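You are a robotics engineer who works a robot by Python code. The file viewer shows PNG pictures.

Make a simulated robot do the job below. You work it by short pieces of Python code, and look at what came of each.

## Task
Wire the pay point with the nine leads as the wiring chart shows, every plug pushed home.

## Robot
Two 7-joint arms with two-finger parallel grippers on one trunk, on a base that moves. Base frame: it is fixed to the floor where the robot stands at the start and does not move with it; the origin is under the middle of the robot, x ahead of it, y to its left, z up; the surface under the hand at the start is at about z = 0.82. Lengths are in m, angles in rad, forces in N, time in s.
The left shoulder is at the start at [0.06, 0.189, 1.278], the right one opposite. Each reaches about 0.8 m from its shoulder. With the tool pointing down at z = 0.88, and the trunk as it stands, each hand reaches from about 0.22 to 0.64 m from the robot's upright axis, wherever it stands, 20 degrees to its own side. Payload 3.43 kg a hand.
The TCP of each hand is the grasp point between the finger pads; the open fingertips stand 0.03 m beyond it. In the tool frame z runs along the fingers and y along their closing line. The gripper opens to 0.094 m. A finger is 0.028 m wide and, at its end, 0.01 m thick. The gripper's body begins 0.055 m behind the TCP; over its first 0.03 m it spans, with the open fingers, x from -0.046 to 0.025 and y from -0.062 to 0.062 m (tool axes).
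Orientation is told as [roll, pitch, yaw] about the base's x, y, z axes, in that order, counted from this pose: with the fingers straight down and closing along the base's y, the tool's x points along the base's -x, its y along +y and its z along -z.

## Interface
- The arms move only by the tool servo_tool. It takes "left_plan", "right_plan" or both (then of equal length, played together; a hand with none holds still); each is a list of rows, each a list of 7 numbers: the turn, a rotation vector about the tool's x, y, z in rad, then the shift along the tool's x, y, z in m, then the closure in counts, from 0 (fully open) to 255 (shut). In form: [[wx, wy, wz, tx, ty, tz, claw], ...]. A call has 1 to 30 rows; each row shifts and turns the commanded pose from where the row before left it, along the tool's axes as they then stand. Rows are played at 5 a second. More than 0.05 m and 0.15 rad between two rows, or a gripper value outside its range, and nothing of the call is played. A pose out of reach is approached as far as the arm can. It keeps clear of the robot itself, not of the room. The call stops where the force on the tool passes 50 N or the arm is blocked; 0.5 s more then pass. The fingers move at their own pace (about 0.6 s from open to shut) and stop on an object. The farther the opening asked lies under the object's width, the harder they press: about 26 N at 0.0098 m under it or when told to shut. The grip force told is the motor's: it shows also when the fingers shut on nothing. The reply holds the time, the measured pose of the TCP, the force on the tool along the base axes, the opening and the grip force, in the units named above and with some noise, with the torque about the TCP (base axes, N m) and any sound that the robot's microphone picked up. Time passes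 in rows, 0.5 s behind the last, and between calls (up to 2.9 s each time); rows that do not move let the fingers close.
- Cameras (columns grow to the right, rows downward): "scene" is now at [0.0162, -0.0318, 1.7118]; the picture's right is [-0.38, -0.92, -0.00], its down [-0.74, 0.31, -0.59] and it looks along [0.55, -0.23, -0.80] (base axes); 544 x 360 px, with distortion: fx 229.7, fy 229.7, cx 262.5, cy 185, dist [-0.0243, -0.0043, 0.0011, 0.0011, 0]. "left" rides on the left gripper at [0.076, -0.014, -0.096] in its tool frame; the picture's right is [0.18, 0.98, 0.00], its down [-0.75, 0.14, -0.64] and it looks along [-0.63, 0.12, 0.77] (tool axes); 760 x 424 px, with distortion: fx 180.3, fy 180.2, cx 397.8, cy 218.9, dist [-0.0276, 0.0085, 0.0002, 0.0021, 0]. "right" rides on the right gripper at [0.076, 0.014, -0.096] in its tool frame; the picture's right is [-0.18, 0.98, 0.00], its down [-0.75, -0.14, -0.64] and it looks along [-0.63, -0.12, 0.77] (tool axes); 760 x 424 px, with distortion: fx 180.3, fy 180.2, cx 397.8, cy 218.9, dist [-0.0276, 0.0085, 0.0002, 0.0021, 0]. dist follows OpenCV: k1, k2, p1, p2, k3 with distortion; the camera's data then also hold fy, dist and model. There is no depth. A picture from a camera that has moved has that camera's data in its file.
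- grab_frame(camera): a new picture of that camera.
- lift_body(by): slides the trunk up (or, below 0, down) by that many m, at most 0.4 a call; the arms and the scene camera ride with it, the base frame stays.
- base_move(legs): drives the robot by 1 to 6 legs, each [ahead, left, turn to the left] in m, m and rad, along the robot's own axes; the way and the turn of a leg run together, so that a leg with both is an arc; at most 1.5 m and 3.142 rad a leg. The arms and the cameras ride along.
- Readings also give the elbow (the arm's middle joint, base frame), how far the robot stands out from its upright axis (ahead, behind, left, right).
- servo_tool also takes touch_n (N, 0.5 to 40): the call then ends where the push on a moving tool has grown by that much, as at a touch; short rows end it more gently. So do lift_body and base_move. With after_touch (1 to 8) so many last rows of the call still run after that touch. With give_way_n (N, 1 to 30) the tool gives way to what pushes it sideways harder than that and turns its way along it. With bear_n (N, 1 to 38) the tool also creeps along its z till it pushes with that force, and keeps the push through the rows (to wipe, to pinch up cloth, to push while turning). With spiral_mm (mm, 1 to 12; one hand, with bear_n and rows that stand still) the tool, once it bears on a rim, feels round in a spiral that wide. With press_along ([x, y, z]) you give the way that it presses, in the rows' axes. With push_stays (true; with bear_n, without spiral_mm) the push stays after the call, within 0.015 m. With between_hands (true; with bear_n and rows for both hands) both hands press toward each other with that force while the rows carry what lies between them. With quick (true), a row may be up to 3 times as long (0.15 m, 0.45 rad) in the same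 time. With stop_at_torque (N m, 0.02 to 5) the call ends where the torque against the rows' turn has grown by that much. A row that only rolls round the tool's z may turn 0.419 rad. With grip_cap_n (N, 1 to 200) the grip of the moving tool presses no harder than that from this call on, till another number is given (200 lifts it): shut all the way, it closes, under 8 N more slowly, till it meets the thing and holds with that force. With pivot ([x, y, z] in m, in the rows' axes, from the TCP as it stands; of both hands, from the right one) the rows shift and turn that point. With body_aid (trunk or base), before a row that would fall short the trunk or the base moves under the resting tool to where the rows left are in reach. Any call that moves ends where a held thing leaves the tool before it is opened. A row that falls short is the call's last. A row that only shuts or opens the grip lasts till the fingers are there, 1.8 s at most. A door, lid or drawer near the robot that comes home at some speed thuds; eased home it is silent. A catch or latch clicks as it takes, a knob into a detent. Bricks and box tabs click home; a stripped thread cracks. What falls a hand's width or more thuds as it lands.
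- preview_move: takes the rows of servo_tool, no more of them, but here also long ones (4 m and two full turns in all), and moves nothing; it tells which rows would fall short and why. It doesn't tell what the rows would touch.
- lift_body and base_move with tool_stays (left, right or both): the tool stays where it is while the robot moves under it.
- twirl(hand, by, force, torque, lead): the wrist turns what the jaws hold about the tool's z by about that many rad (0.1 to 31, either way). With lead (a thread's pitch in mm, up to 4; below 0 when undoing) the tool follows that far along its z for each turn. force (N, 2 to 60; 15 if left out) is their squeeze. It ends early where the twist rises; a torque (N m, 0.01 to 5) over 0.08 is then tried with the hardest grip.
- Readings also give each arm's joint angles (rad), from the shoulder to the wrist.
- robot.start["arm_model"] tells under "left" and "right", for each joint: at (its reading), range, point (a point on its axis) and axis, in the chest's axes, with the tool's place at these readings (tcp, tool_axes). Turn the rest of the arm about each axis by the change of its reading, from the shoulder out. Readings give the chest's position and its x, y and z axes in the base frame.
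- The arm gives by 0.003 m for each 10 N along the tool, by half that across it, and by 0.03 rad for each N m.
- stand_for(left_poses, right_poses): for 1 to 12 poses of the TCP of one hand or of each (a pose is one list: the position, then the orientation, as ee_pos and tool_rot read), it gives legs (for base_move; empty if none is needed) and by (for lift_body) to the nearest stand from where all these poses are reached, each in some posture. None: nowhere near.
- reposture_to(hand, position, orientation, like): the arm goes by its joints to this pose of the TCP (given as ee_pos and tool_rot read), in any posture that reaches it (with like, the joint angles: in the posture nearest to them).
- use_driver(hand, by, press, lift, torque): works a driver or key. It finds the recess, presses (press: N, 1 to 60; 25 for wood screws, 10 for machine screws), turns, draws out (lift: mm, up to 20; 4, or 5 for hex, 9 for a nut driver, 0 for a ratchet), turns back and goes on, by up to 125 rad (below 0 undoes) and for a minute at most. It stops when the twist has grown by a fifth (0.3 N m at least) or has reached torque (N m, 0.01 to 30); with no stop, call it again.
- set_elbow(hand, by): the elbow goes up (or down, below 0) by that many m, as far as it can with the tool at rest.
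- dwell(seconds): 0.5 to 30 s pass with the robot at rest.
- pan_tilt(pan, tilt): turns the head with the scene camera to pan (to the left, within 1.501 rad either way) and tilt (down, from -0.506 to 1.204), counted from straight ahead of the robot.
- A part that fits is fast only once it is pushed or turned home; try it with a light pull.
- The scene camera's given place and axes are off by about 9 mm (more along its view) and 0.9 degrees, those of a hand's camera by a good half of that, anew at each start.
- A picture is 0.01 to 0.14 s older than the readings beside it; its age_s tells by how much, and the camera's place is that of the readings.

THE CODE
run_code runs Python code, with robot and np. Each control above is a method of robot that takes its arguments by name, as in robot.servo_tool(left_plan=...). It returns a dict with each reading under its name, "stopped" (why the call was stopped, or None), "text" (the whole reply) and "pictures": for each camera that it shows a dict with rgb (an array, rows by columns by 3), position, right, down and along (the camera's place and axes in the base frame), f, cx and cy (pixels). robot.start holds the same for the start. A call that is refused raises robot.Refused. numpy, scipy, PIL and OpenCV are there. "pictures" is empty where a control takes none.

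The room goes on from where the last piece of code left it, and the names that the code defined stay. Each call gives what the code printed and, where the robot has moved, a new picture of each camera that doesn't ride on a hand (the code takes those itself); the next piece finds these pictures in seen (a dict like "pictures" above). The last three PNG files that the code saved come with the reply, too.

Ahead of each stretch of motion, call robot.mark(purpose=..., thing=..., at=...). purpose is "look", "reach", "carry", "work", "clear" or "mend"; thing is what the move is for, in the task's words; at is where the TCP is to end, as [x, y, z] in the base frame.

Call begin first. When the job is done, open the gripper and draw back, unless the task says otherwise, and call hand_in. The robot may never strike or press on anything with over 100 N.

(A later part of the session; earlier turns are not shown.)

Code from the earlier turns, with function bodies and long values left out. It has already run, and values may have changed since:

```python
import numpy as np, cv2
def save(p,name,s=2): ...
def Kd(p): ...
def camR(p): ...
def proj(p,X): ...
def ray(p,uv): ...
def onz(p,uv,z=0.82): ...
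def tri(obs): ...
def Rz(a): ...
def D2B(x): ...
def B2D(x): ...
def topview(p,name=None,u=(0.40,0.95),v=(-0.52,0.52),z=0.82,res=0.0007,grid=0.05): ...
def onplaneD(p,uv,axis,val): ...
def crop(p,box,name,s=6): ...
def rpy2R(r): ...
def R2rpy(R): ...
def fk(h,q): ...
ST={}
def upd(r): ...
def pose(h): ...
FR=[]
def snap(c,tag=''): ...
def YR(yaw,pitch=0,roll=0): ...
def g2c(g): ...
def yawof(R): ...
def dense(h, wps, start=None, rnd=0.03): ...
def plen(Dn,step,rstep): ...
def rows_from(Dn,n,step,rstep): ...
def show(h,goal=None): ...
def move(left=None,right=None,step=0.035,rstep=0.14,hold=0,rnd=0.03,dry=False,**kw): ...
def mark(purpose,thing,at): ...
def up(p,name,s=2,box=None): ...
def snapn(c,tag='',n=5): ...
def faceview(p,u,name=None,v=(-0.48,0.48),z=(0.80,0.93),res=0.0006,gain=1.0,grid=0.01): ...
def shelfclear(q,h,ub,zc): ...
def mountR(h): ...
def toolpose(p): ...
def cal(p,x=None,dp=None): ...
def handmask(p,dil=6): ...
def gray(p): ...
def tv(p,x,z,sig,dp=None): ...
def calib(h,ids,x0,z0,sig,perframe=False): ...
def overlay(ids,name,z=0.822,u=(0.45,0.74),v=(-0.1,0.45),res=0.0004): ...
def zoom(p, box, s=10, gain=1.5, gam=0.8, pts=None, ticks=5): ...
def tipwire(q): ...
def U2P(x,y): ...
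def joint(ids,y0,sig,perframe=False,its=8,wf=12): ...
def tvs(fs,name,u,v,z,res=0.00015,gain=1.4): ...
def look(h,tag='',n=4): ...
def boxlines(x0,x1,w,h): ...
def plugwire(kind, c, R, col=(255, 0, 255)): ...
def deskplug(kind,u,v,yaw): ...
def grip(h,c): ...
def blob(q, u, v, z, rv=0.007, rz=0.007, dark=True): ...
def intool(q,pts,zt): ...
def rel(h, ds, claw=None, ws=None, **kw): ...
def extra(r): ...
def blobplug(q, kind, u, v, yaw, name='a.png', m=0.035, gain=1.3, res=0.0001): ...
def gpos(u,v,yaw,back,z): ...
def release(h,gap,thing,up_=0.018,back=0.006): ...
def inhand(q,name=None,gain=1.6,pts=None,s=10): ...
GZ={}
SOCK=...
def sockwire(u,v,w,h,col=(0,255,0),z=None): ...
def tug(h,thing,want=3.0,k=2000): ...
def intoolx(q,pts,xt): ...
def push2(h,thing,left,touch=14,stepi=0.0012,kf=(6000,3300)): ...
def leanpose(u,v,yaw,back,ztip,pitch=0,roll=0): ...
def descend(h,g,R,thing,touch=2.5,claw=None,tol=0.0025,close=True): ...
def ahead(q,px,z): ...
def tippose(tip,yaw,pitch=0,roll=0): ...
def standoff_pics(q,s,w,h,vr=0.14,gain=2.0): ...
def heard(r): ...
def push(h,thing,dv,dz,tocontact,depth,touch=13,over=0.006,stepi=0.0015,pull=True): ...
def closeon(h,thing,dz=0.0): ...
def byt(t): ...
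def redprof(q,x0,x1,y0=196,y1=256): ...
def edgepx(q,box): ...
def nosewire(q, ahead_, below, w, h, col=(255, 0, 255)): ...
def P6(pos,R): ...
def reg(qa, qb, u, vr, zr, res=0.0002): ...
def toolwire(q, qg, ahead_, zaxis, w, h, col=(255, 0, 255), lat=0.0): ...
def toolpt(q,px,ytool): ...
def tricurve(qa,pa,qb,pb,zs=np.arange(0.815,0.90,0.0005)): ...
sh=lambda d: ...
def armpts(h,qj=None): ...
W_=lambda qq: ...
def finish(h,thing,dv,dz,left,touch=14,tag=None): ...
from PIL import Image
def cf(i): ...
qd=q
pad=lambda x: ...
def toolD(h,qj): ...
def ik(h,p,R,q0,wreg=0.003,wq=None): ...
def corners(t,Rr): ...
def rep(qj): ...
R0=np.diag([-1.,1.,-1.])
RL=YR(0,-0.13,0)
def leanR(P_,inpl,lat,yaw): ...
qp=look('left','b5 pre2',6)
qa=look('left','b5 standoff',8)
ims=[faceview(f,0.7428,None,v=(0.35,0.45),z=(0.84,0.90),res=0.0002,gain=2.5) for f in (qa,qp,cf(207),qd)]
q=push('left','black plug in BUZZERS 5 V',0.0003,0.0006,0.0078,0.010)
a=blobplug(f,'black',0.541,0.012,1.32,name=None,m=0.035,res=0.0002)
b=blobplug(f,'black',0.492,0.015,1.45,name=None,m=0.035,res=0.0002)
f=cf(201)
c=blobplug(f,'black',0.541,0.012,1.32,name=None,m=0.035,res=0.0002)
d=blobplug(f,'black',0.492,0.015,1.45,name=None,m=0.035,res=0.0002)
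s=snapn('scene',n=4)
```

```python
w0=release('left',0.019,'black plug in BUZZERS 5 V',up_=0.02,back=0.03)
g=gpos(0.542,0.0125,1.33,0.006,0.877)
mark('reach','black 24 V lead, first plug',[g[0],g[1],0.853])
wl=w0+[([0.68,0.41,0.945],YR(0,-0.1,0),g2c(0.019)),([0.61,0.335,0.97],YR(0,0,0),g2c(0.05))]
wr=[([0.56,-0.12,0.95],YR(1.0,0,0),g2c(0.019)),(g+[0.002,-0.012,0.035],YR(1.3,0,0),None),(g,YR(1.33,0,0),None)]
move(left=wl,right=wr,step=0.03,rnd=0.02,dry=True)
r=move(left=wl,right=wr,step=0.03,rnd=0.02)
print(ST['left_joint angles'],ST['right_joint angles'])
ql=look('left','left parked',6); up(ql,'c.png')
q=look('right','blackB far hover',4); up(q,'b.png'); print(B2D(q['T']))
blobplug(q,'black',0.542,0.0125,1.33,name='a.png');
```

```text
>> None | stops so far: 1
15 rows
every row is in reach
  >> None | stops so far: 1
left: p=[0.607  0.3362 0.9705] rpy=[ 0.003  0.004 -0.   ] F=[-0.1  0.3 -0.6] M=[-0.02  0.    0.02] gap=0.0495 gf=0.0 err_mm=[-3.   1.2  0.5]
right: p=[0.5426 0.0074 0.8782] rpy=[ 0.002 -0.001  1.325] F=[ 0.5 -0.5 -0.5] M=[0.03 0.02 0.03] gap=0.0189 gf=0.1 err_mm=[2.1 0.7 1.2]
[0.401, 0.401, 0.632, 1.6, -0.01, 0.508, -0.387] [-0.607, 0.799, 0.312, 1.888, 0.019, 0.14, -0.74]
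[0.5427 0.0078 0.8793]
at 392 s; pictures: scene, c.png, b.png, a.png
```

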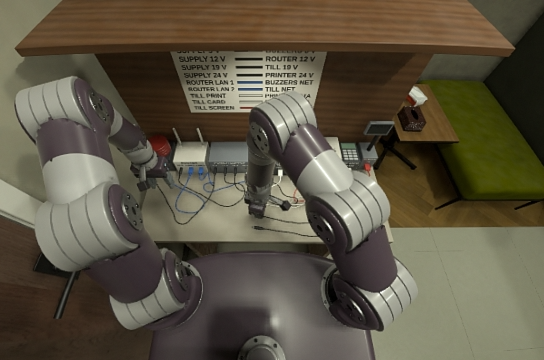

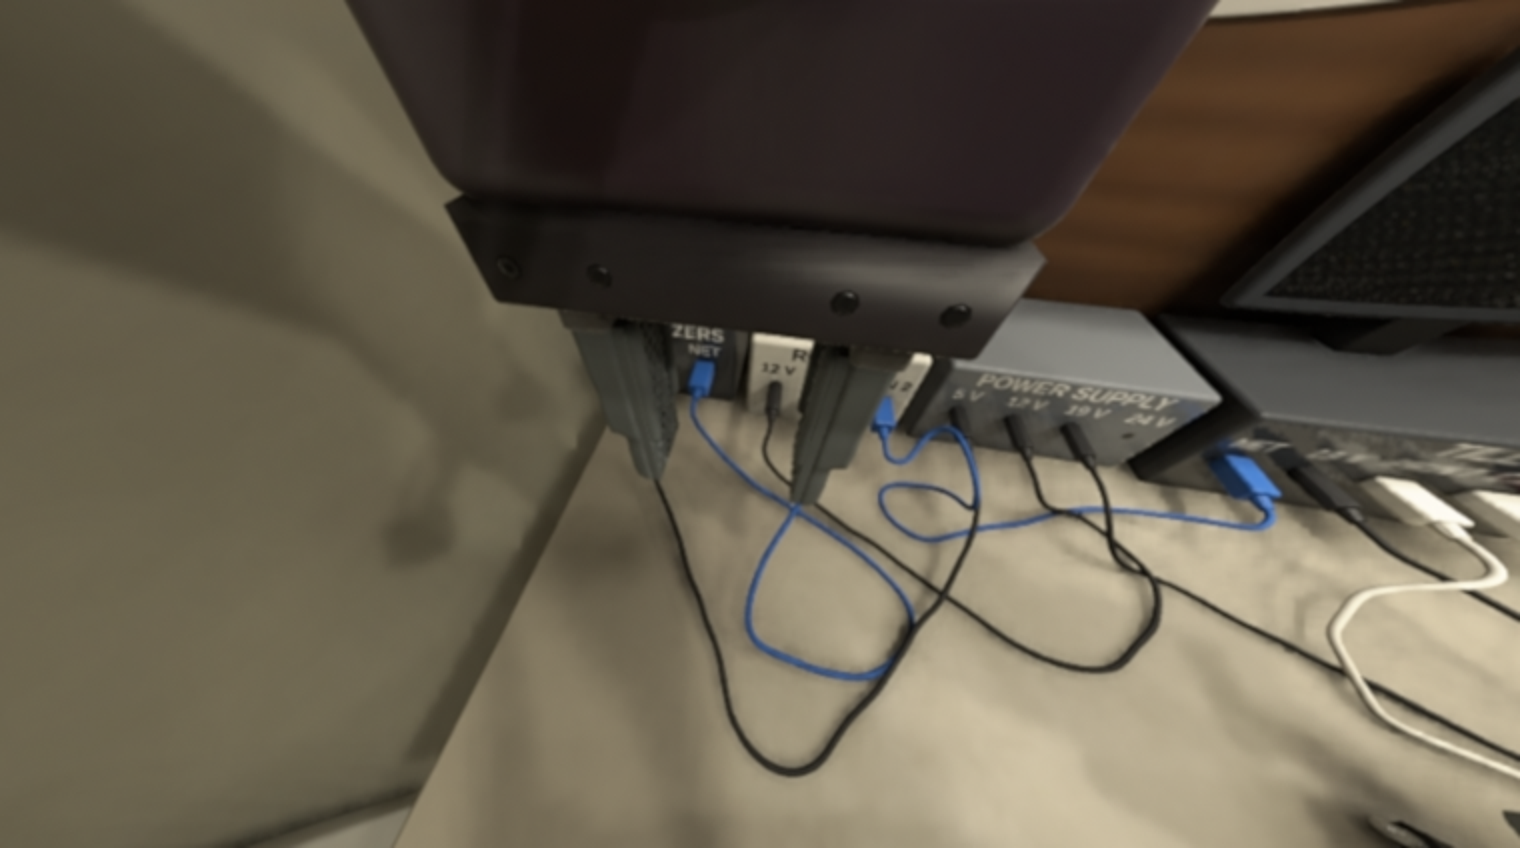

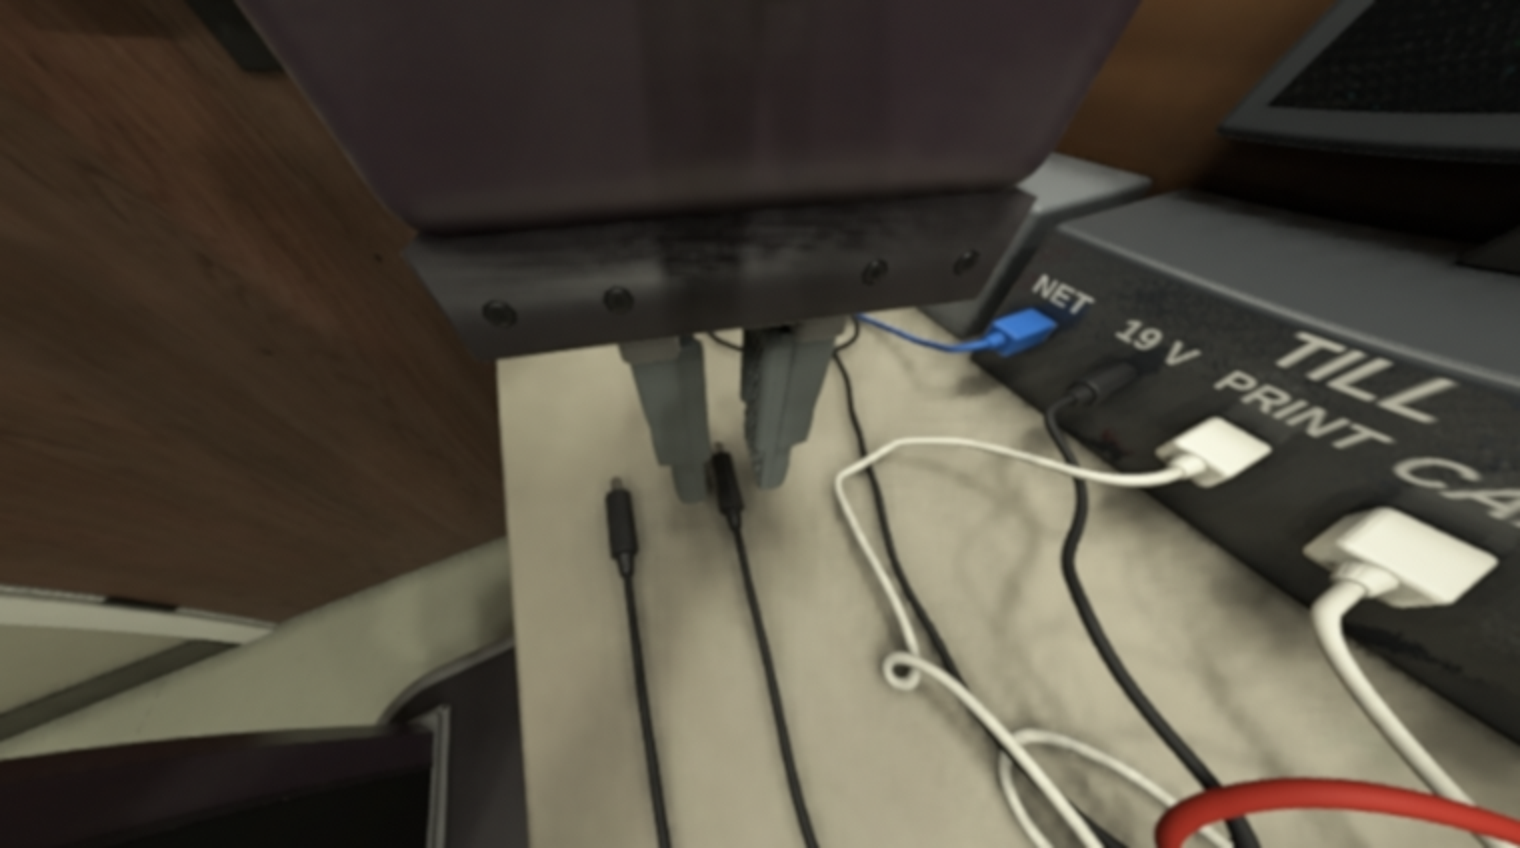

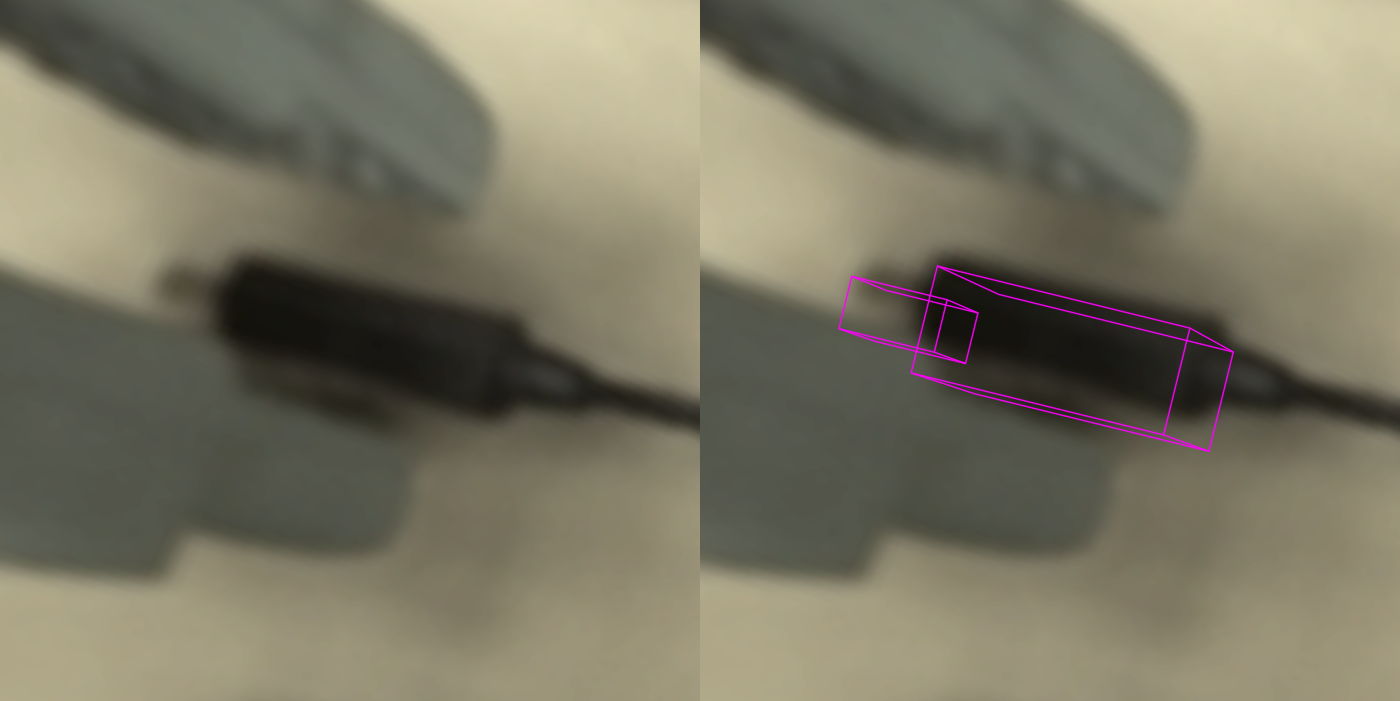

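```python
g=gpos(0.5445,0.0125,1.33,0.006,0.8535)
q0,q1=descend('right',g,YR(1.33,0,0),'black 24 V lead, first plug',touch=2.5)
qg=q1
Image.fromarray(np.hstack([inhand(q0,gain=2),inhand(q1,gain=2)])).save('a.png')
print([(i,f['tag']) for i,f in enumerate(FR) if f.get('cam')=='right'])
```

```text
>> None | stops so far: 1
right: p=[0.5432 0.0081 0.8521] rpy=[-0.003 -0.001  1.332] F=[ 0.4 -0.7 -0.2] M=[ 0.   -0.01  0.02] gap=0.0189 gf=0.0 err_mm=[ 0.1  1.5 -1.4]
right: p=[0.542  0.0065 0.8506] rpy=[-0.0024  0.0013  1.3341] F=[ 0.4 -0.7 -0.2] M=[ 0.   -0.01  0.02] gap=0.0189 gf=0.0
  >> None | stops so far: 1
right: p=[0.543  0.008  0.8524] rpy=[-0.001  0.001  1.332] F=[ 0.  -0.6  0.8] M=[ 0.02 -0.01  0.04] gap=0.0108 gf=25.8
right: p=[0.5418 0.0063 0.8508] rpy=[-0.0015  0.0024  1.3342] F=[ 0.  -0.6  0.8] M=[ 0.02 -0.01  0.04] gap=0.0108 gf=25.8
grasp z 0.8514942058225804 goal 0.8535
[(2, 'start'), (5, 'stand'), (8, 'low1'), (10, 'low1'), (13, 'low2'), (15, 'park'), (29, 'park'), (32, 'park2'), (34, ''), (37, ''), (43, ''), (45, ''), (46, 'wfar_hover'), (48, 'the far plug of the white lead down'), (49, 'the far plug of the white lead grip'), (50, 'reader_standoff'), (51, 'white plug into READER DATA'), (52, 'reader_done'), (56, 'wait'), (67, 'wait'), (68, 'wnear_hover'), (70, 'the other plug of the white lead down'), (71, 'the other plug of the white lead grip'), (72, 'tcard_standoff'), (73, 'white plug in TILL CARD'), (74, 'white plug in TILL CARD done'), (87, ''), (91, 'resume'), (97, 'k1 drawn'), (100, 'k1 stuck'), (103, 'k1 drawn2'), (106, 'k1 let go'), (109, 'k1 let go2'), (118, 'before red'), (119, 'red far hover'), (121, 'red lead, far plug down'), (122, 'red lead, far plug grip'), (123, 'tscreen_standoff'), (124, 'red plug in TILL SCREEN'), (125, 'red plug in TILL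 SCREEN 2'), (126, 'red tscreen done'), (128, 'red near hover'), (129, 'red lead, second plug down'), (130, 'red lead, second plug grip'), (131, 'red mid'), (134, 'red mid2'), (136, 'screen_standoff'), (137, 'screen_near'), (138, 'red plug in SCREEN IN'), (139, 'red screen done'), (164, 'pdata from right'), (170, 'after pdata'), (172, 'grey slack'), (176, 'grey slack moved'), (179, 'grey slack let go'), (184, 'blue2 carry1'), (187, 'blue2 carry2'), (190, 'blue2 carry3'), (197, 'blue2 far'), (231, 'blackB far hover'), (232, 'black 24 V lead, first plug down'), (233, 'black 24 V lead, first plug grip')]
at 394 s; pictures: scene, a.png
```

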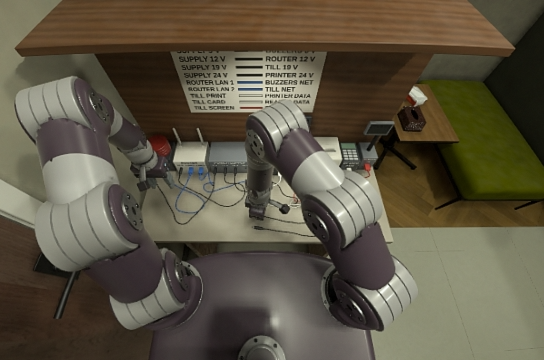

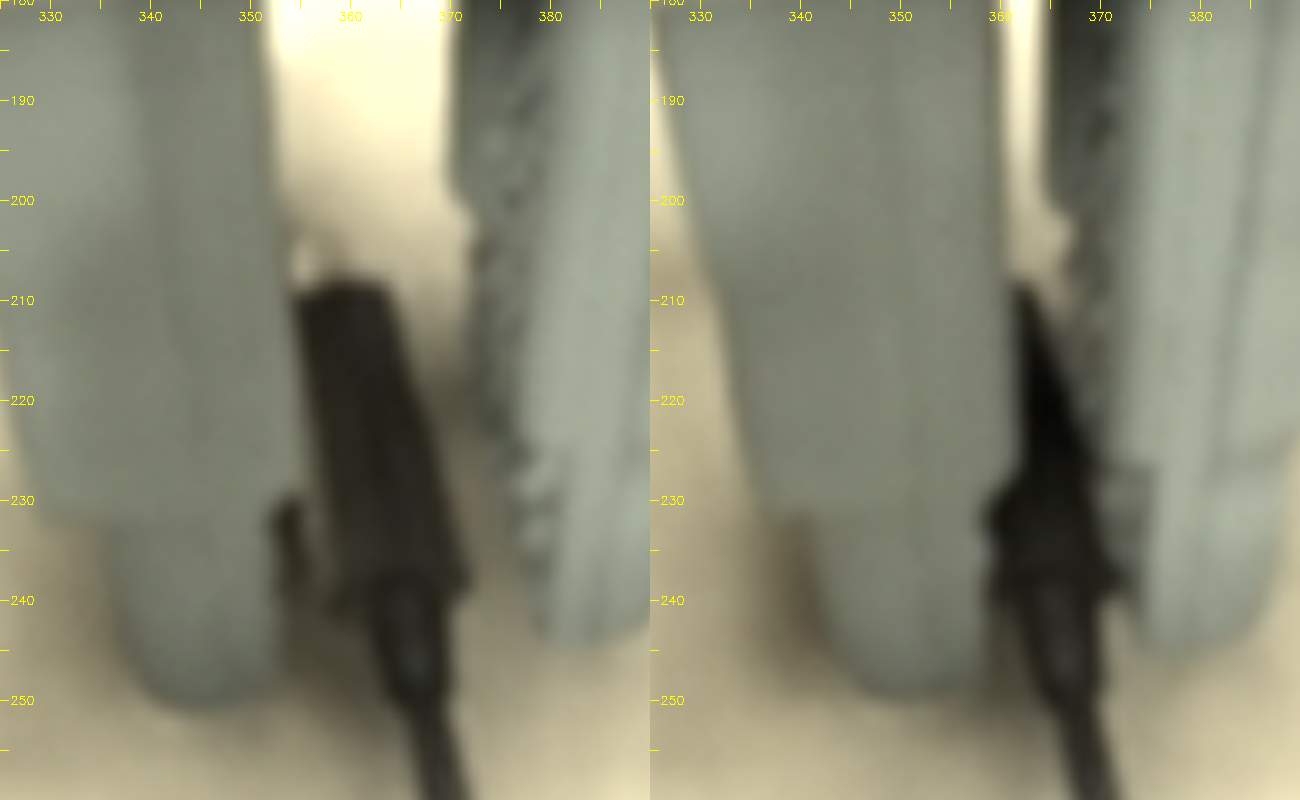

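```python
ah=ahead(q0,[(360,208.2)],0.831)[0,0]; print(ah)
for gi,di,s_ in ((49,52,'reader'),(71,74,'tcard'),(122,126,'tscreen'),(130,139,'screen')):
    print(s_,B2D(cf(gi)['T'])[2].round(4),np.round((B2D(cf(di)['T'])-[*SOCK[s_],0])*1000,1))
print(np.round((B2D(cf(168)['T'])-[*SOCK['pdata'],0])*1000,1))
GZ['right']=0.8518
p,R=pose('right'); u0,v0=SOCK['p24']; Tz=GZ['right']+0.0358; us=u0-ah-0.010-0.009
mark('carry','black 24 V lead, first plug to PRINTER 24 V',[us,v0,Tz])
RV=YR(0,0,0)
wp=[(p+[0.001,-0.008,0.045],R,None),([0.575,-0.035,0.945],YR(1.05,0,0),None),([0.635,-0.11,0.955],YR(0.6,0,0),None),([0.657,-0.2,0.94],YR(0.1,0,0),None),([us-0.018,v0,Tz+0.014],RV,None)]
move(right=wp,step=0.028,rnd=0.03,dry=True)
r=move(right=wp,step=0.028,rnd=0.03)
qp=look('right','p24 pre',6); up(qp,'b.png'); print(B2D(qp['T']))
s=snapn('scene',n=4); topview(s,'a.png');
```

```text
0.016581943441084206
reader 0.8528 [-18.    0.5 887.7]
tcard 0.8535 [-17.    0.  889.6]
tscreen 0.8542 [-21.    0.4 891. ]
screen 0.8519 [-21.   -2.4 887.5]
[-18.6   1.  890.7]
15 rows
every row is in reach
  >> None | stops so far: 1
right: p=[ 0.6645 -0.2235  0.9029] rpy=[-0.001  0.001 -0.002] F=[-0.  -0.4 -0.2] M=[ 0.01 -0.01 -0.03] gap=0.0108 gf=26.2 err_mm=[ 0.6 -0.   1.3]
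[ 0.6635 -0.2225  0.9022]
at 397 s; pictures: scene, b.png, a.png
```

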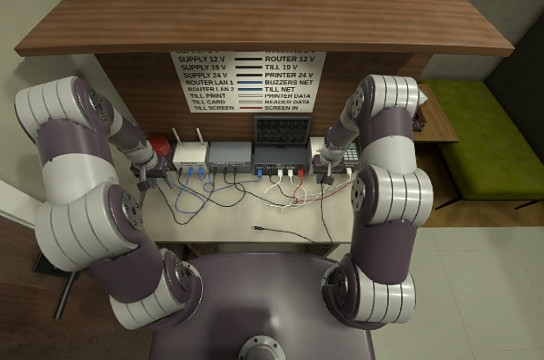

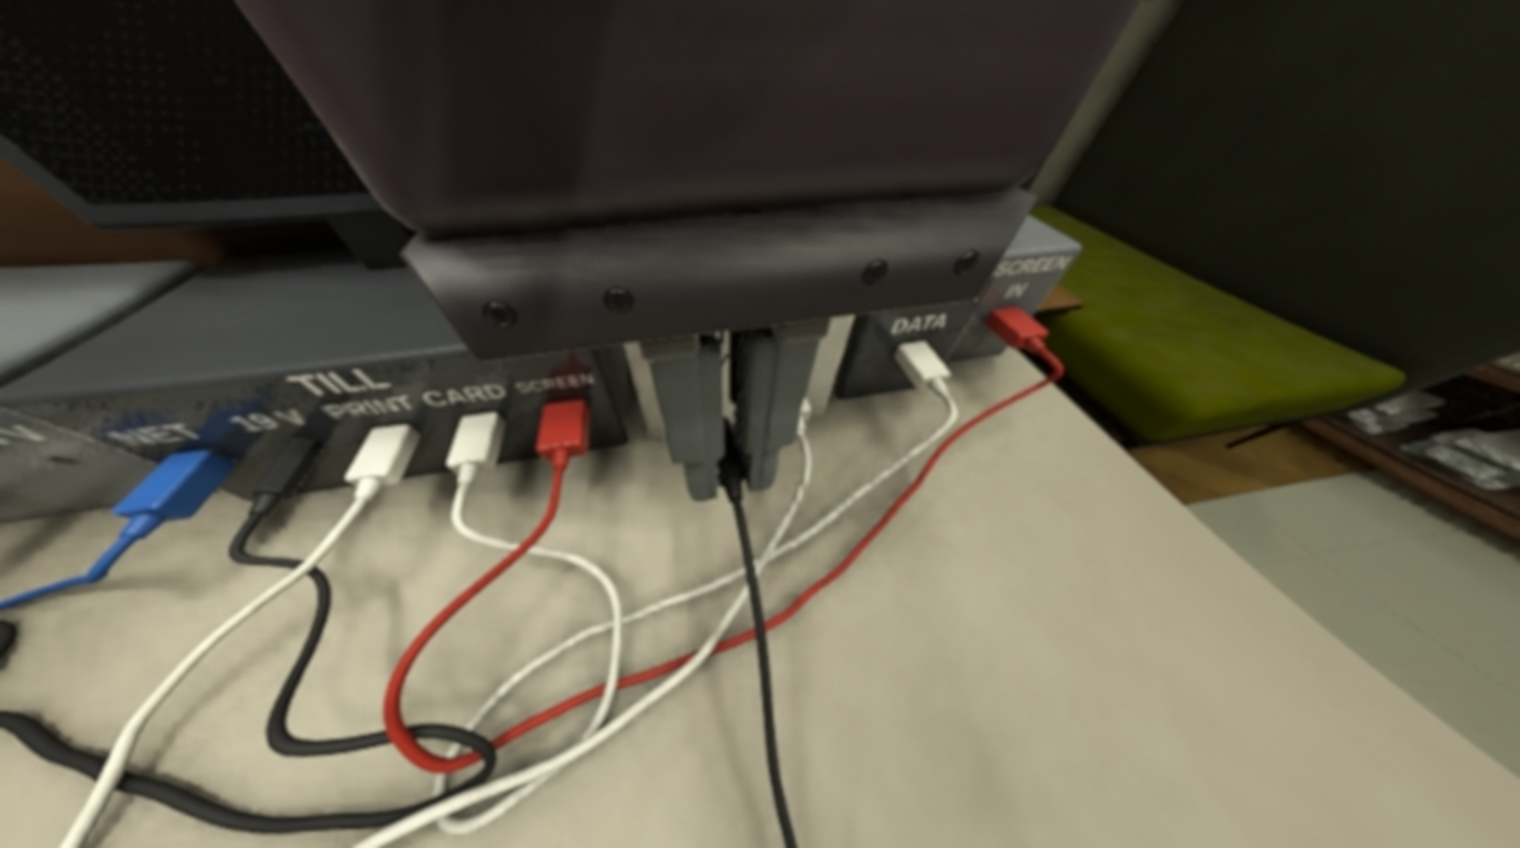

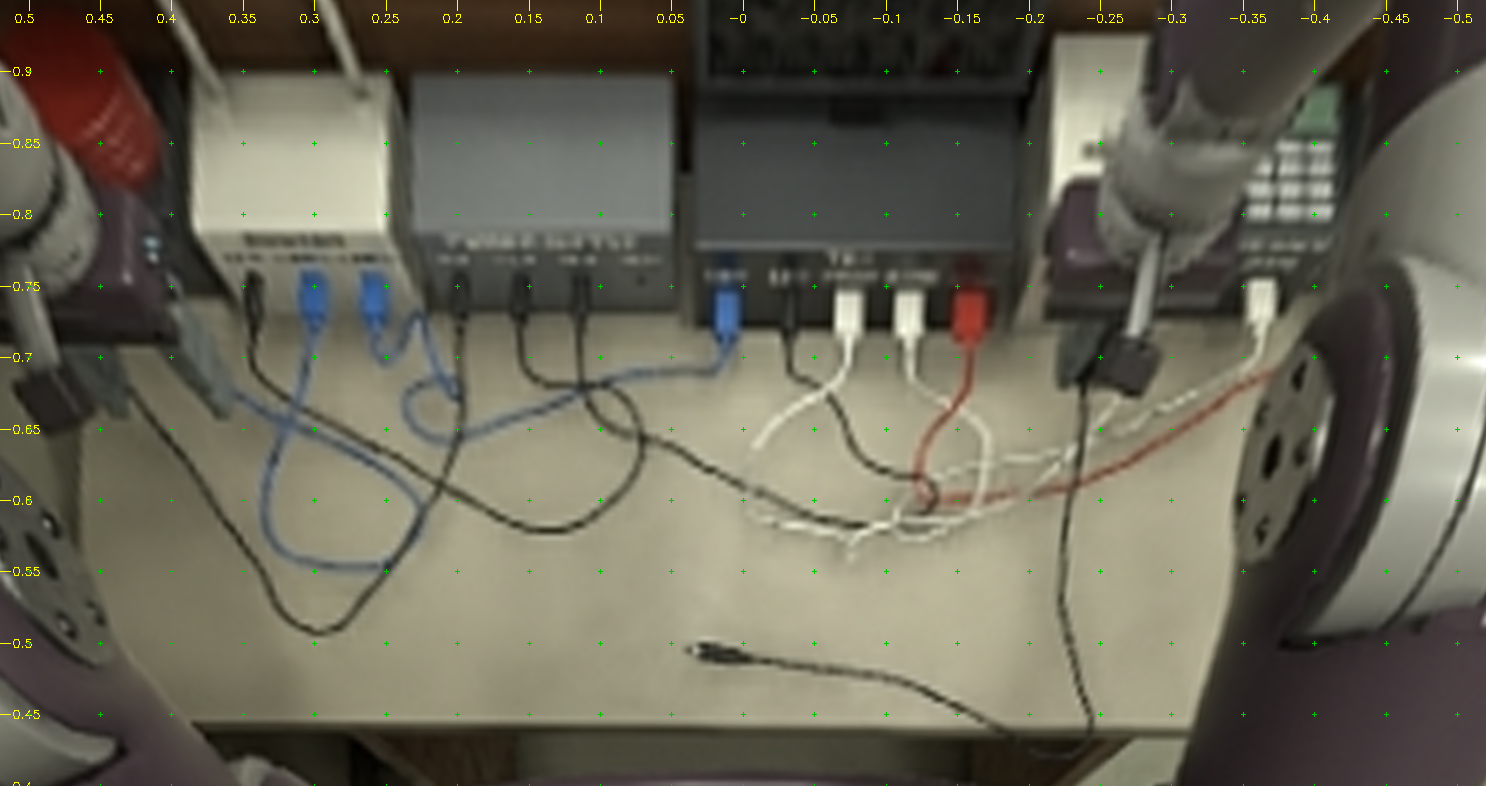

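```python
r=move(right=[([0.674,-0.2232,0.8895],RV,None),([0.6815,-0.2232,0.8876],RV,None)],step=0.010,rnd=0.004,touch_n=5)
qa=look('right','p24 standoff',8); show('right')
standoff_pics(qa,'p24',0.006,0.006,vr=0.12,gain=1.8)
print(blob(cf(164),0.7175,-0.2235,0.861,0.006,0.006)[1:], B2D(cf(164)['T']))
ims=[faceview(f,0.7175,None,v=(-0.29,-0.13),z=(0.84,0.90),res=0.0002,gain=1.3) for f in (qa,cf(164),cf(126),cf(74))]
Image.fromarray(np.vstack([np.hstack(ims[:2]),np.hstack(ims[2:])])).save('a.png')
```

```text
>> None | stops so far: 1
right: p=[ 0.6825 -0.2228  0.887 ] rpy=[-0.003 -0.004 -0.003] F=[ 0.7  0.4 -0.5] M=[-0.   -0.02  0.02] gap=0.0108 gf=26.0 err_mm=[ 1.   0.4 -0.6]
right: p=[ 0.6819 -0.2222  0.888 ] rpy=[-0.003  -0.0052 -0.0024] F=[ 0.7  0.4 -0.5] M=[-0.   -0.02  0.02] gap=0.0108 gf=26.0
(np.float64(-0.21998966068020062), np.float64(0.8634713521544498)) [ 0.5878 -0.4968  0.9634]
at 399 s; pictures: scene, b.png, c.png, a.png
```

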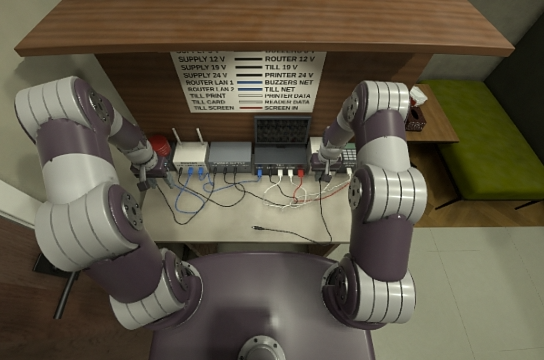

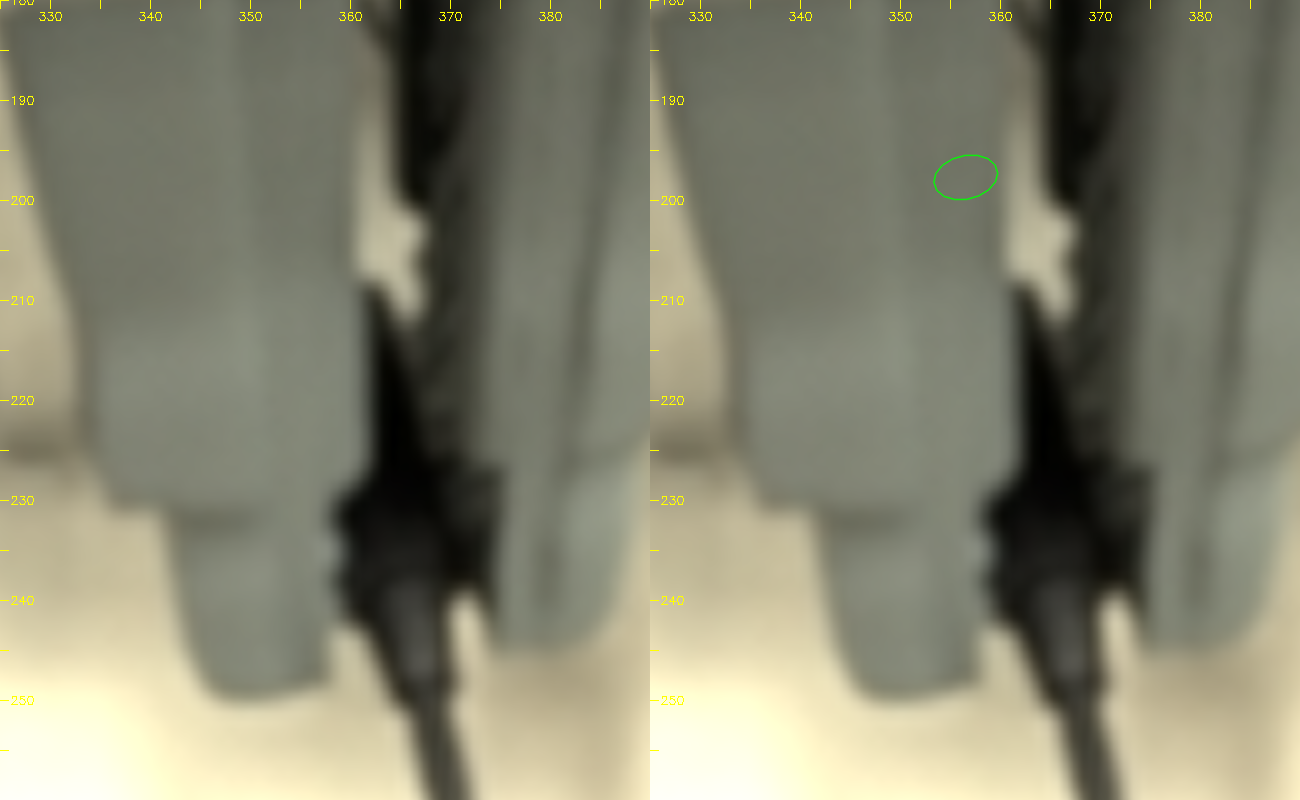

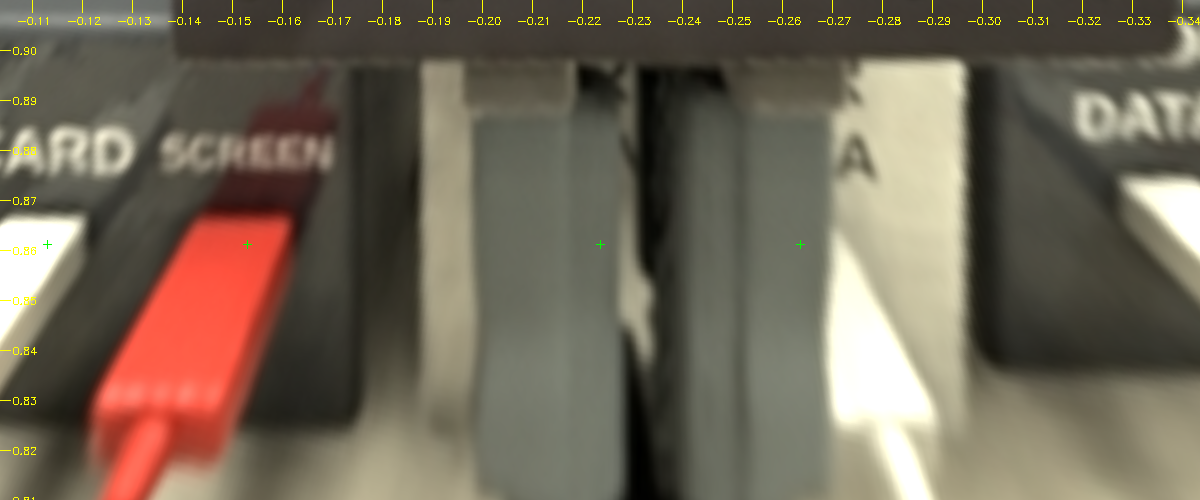

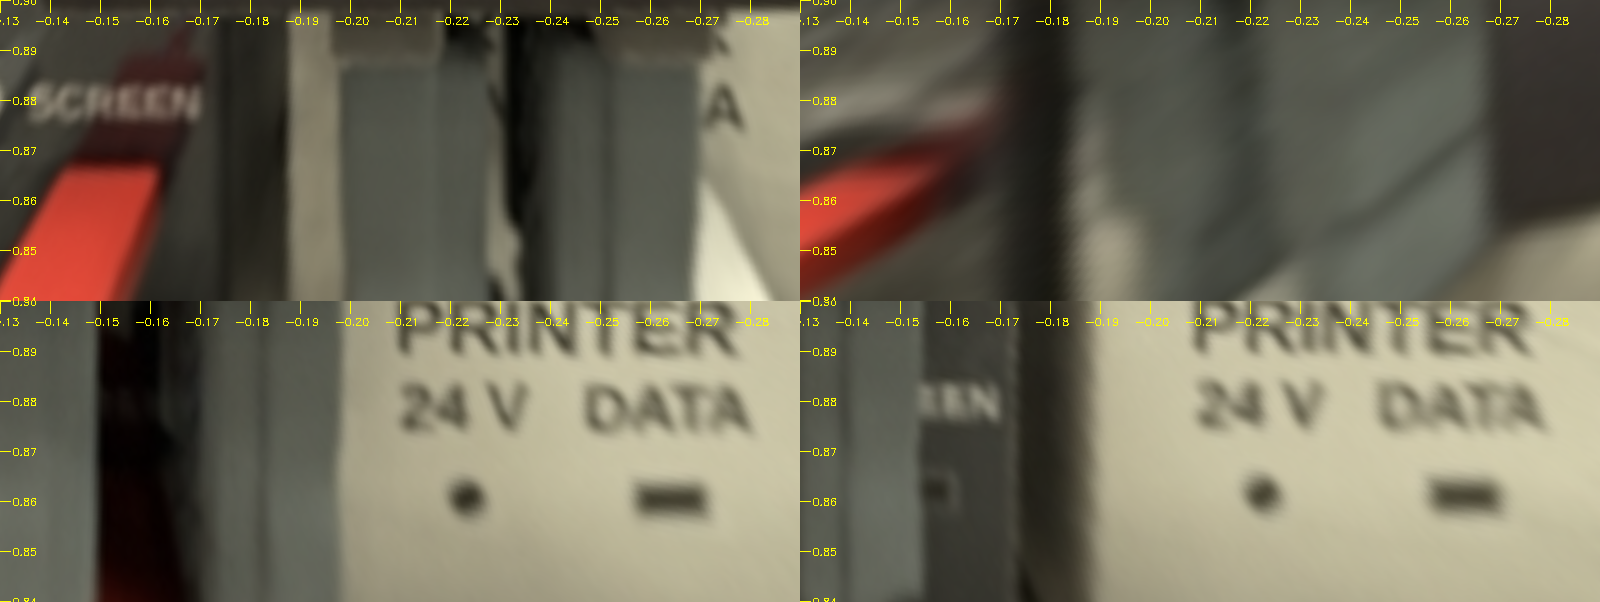

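```python
q=push('right','black plug in PRINTER 24 V',-0.0001,0.0005,0.0075,0.010)
Image.fromarray(np.hstack([inhand(qa,gain=2),inhand(q,gain=2)])).save('a.png')
up(q,'b.png')
```

```text
>> stopped in row 15 (right hand): the force on the tool changed by as much as was asked; the commanded pose now lies on the row's line, as far along as the tool got | heard: snap | stops so far: 1 | stopped in row 15 (right hand): the force on the tool changed by as much as was asked; the commanded pose now lies on the row's line, as far along as the tool got
right: p=[ 0.7002 -0.2237  0.8886] rpy=[-0.002  0.008 -0.   ] F=[-2.   1.7 -0.3] M=[0.08 0.05 0.04] gap=0.0108 gf=25.4
went [18.3 -1.5  0.6] of 17.5
right: p=[ 0.7005 -0.2227  0.8887] rpy=[-0.002   0.0056  0.0002] F=[-2.   1.7 -0.3] M=[0.08 0.05 0.04] gap=0.0108 gf=25.4
  >> None | stops so far: 1
right: p=[ 0.7    -0.2237  0.8884] rpy=[-0.001 -0.002  0.001] F=[ 2.8  0.3 -4. ] M=[0.02 0.01 0.01] gap=0.0108 gf=25.9
right: p=[ 0.6983 -0.2224  0.8874] rpy=[-0.0032 -0.0019 -0.0002] F=[ 2.8  0.3 -4. ] M=[0.02 0.01 0.01] gap=0.0108 gf=25.9
at 404 s; pictures: scene, a.png, b.png
```

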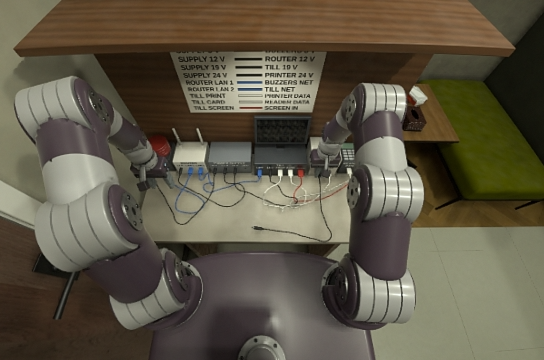

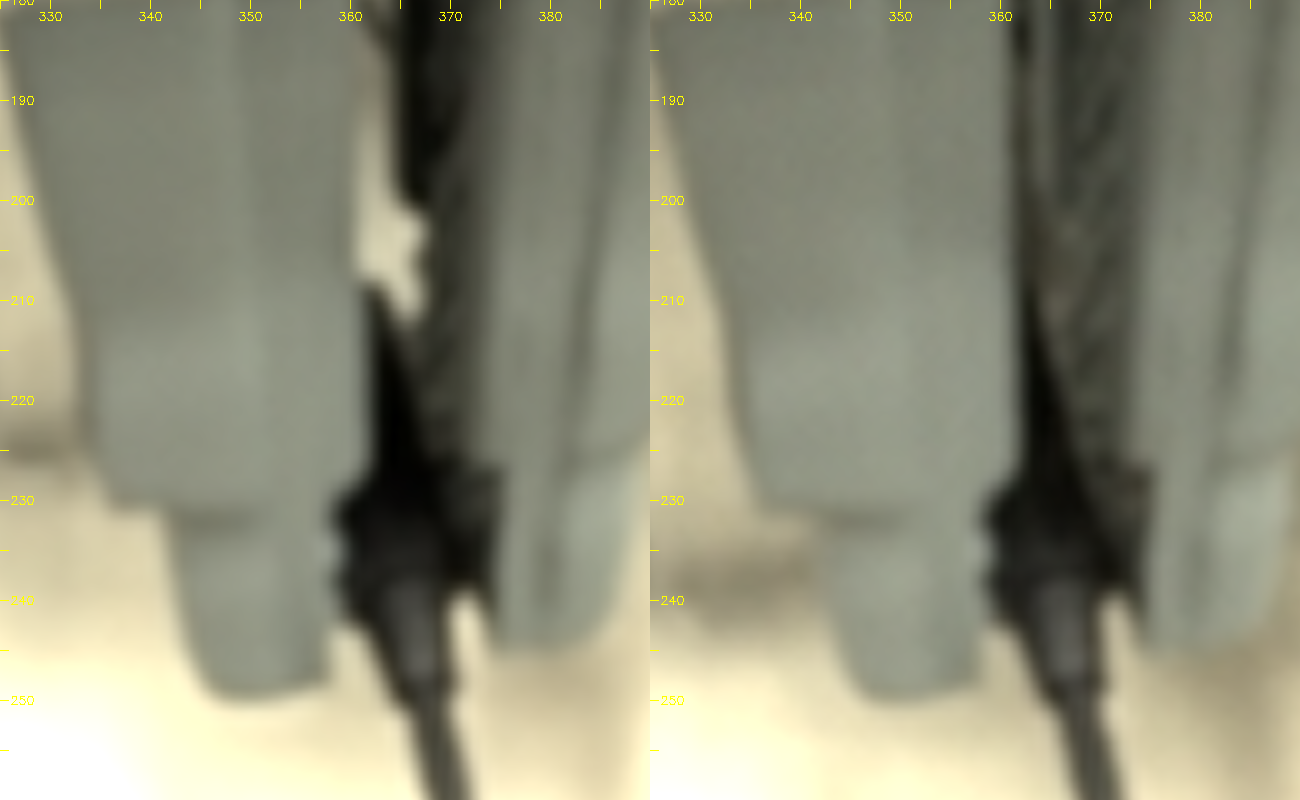

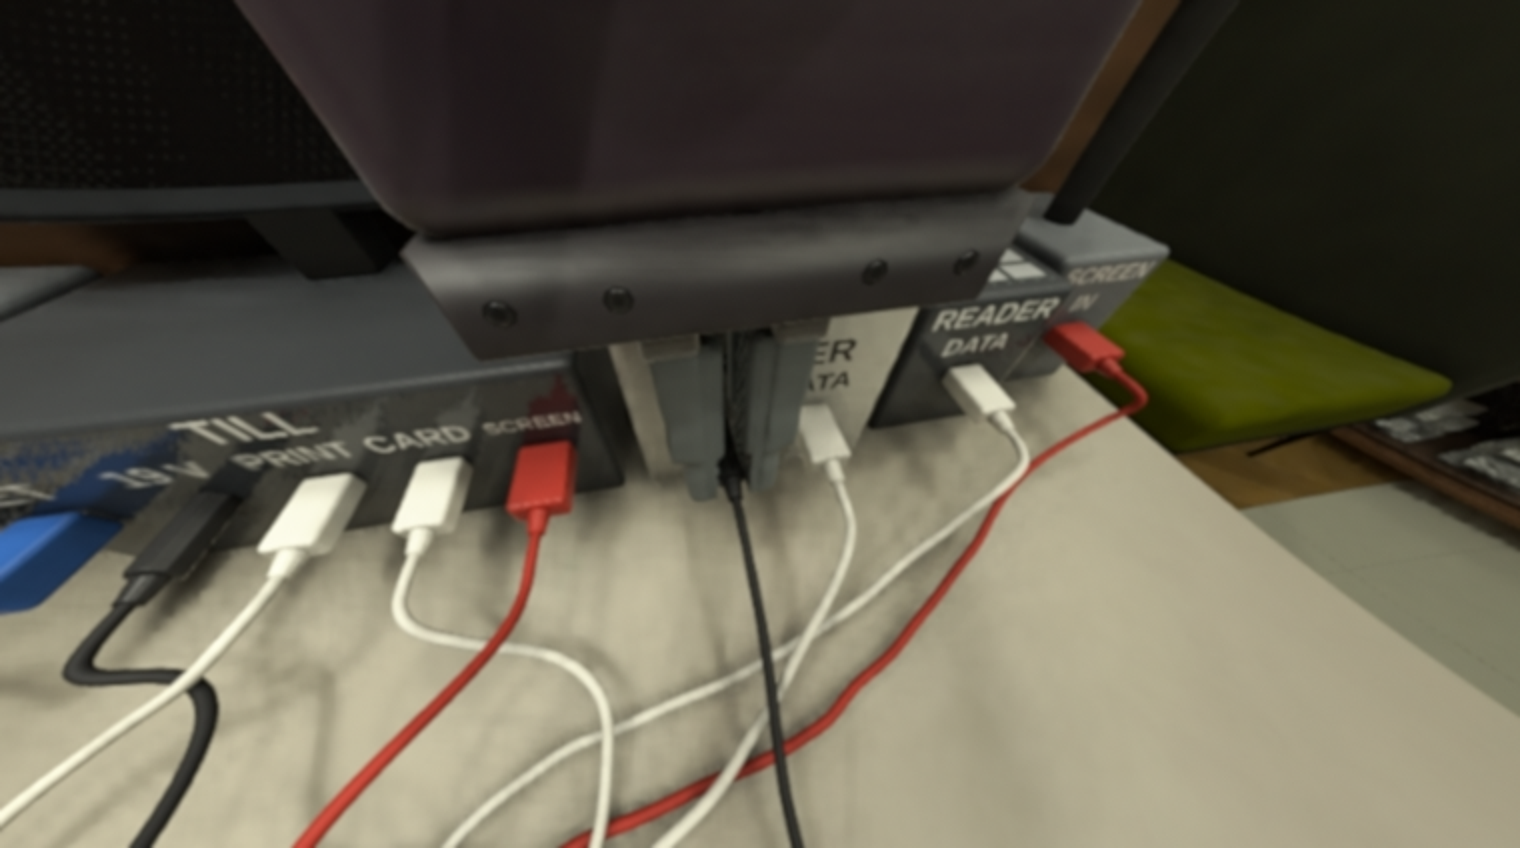

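```python
w0=release('right',0.019,'black plug in PRINTER 24 V',up_=0.022,back=0.012)
g=gpos(0.4945,0.0145,1.43,0.0065,0.877)
mark('reach','black 24 V lead, second plug',[g[0],g[1],0.853])
wr=w0+[([0.67,-0.21,0.945],YR(0.08,0,0),None),([0.58,-0.09,0.952],YR(0.8,0,0),None),(g+[0.012,-0.016,0.04],YR(1.35,0,0),None),(g,YR(1.43,0,0),None)]
move(right=wr,step=0.03,rnd=0.025,dry=True)
r=move(right=wr,step=0.03,rnd=0.025)
print(ST['right_joint angles'])
q=look('right','blackB near hover',4); up(q,'b.png'); print(B2D(q['T']))
blobplug(q,'black',0.4945,0.0145,1.43,name='a.png');
```

```text
>> None | stops so far: 1
15 rows
every row is in reach
  >> None | stops so far: 1
right: p=[0.4952 0.0065 0.878 ] rpy=[-0.002  0.     1.432] F=[-0.5 -0.2  0.8] M=[0. 0. 0.] gap=0.0189 gf=0.0 err_mm=[ 1.6 -1.5  1. ]
[-0.695, 0.698, 0.447, 1.957, -0.003, 0.038, -0.738]
[0.4962 0.0072 0.8784]
at 409 s; pictures: scene, b.png, a.png
```

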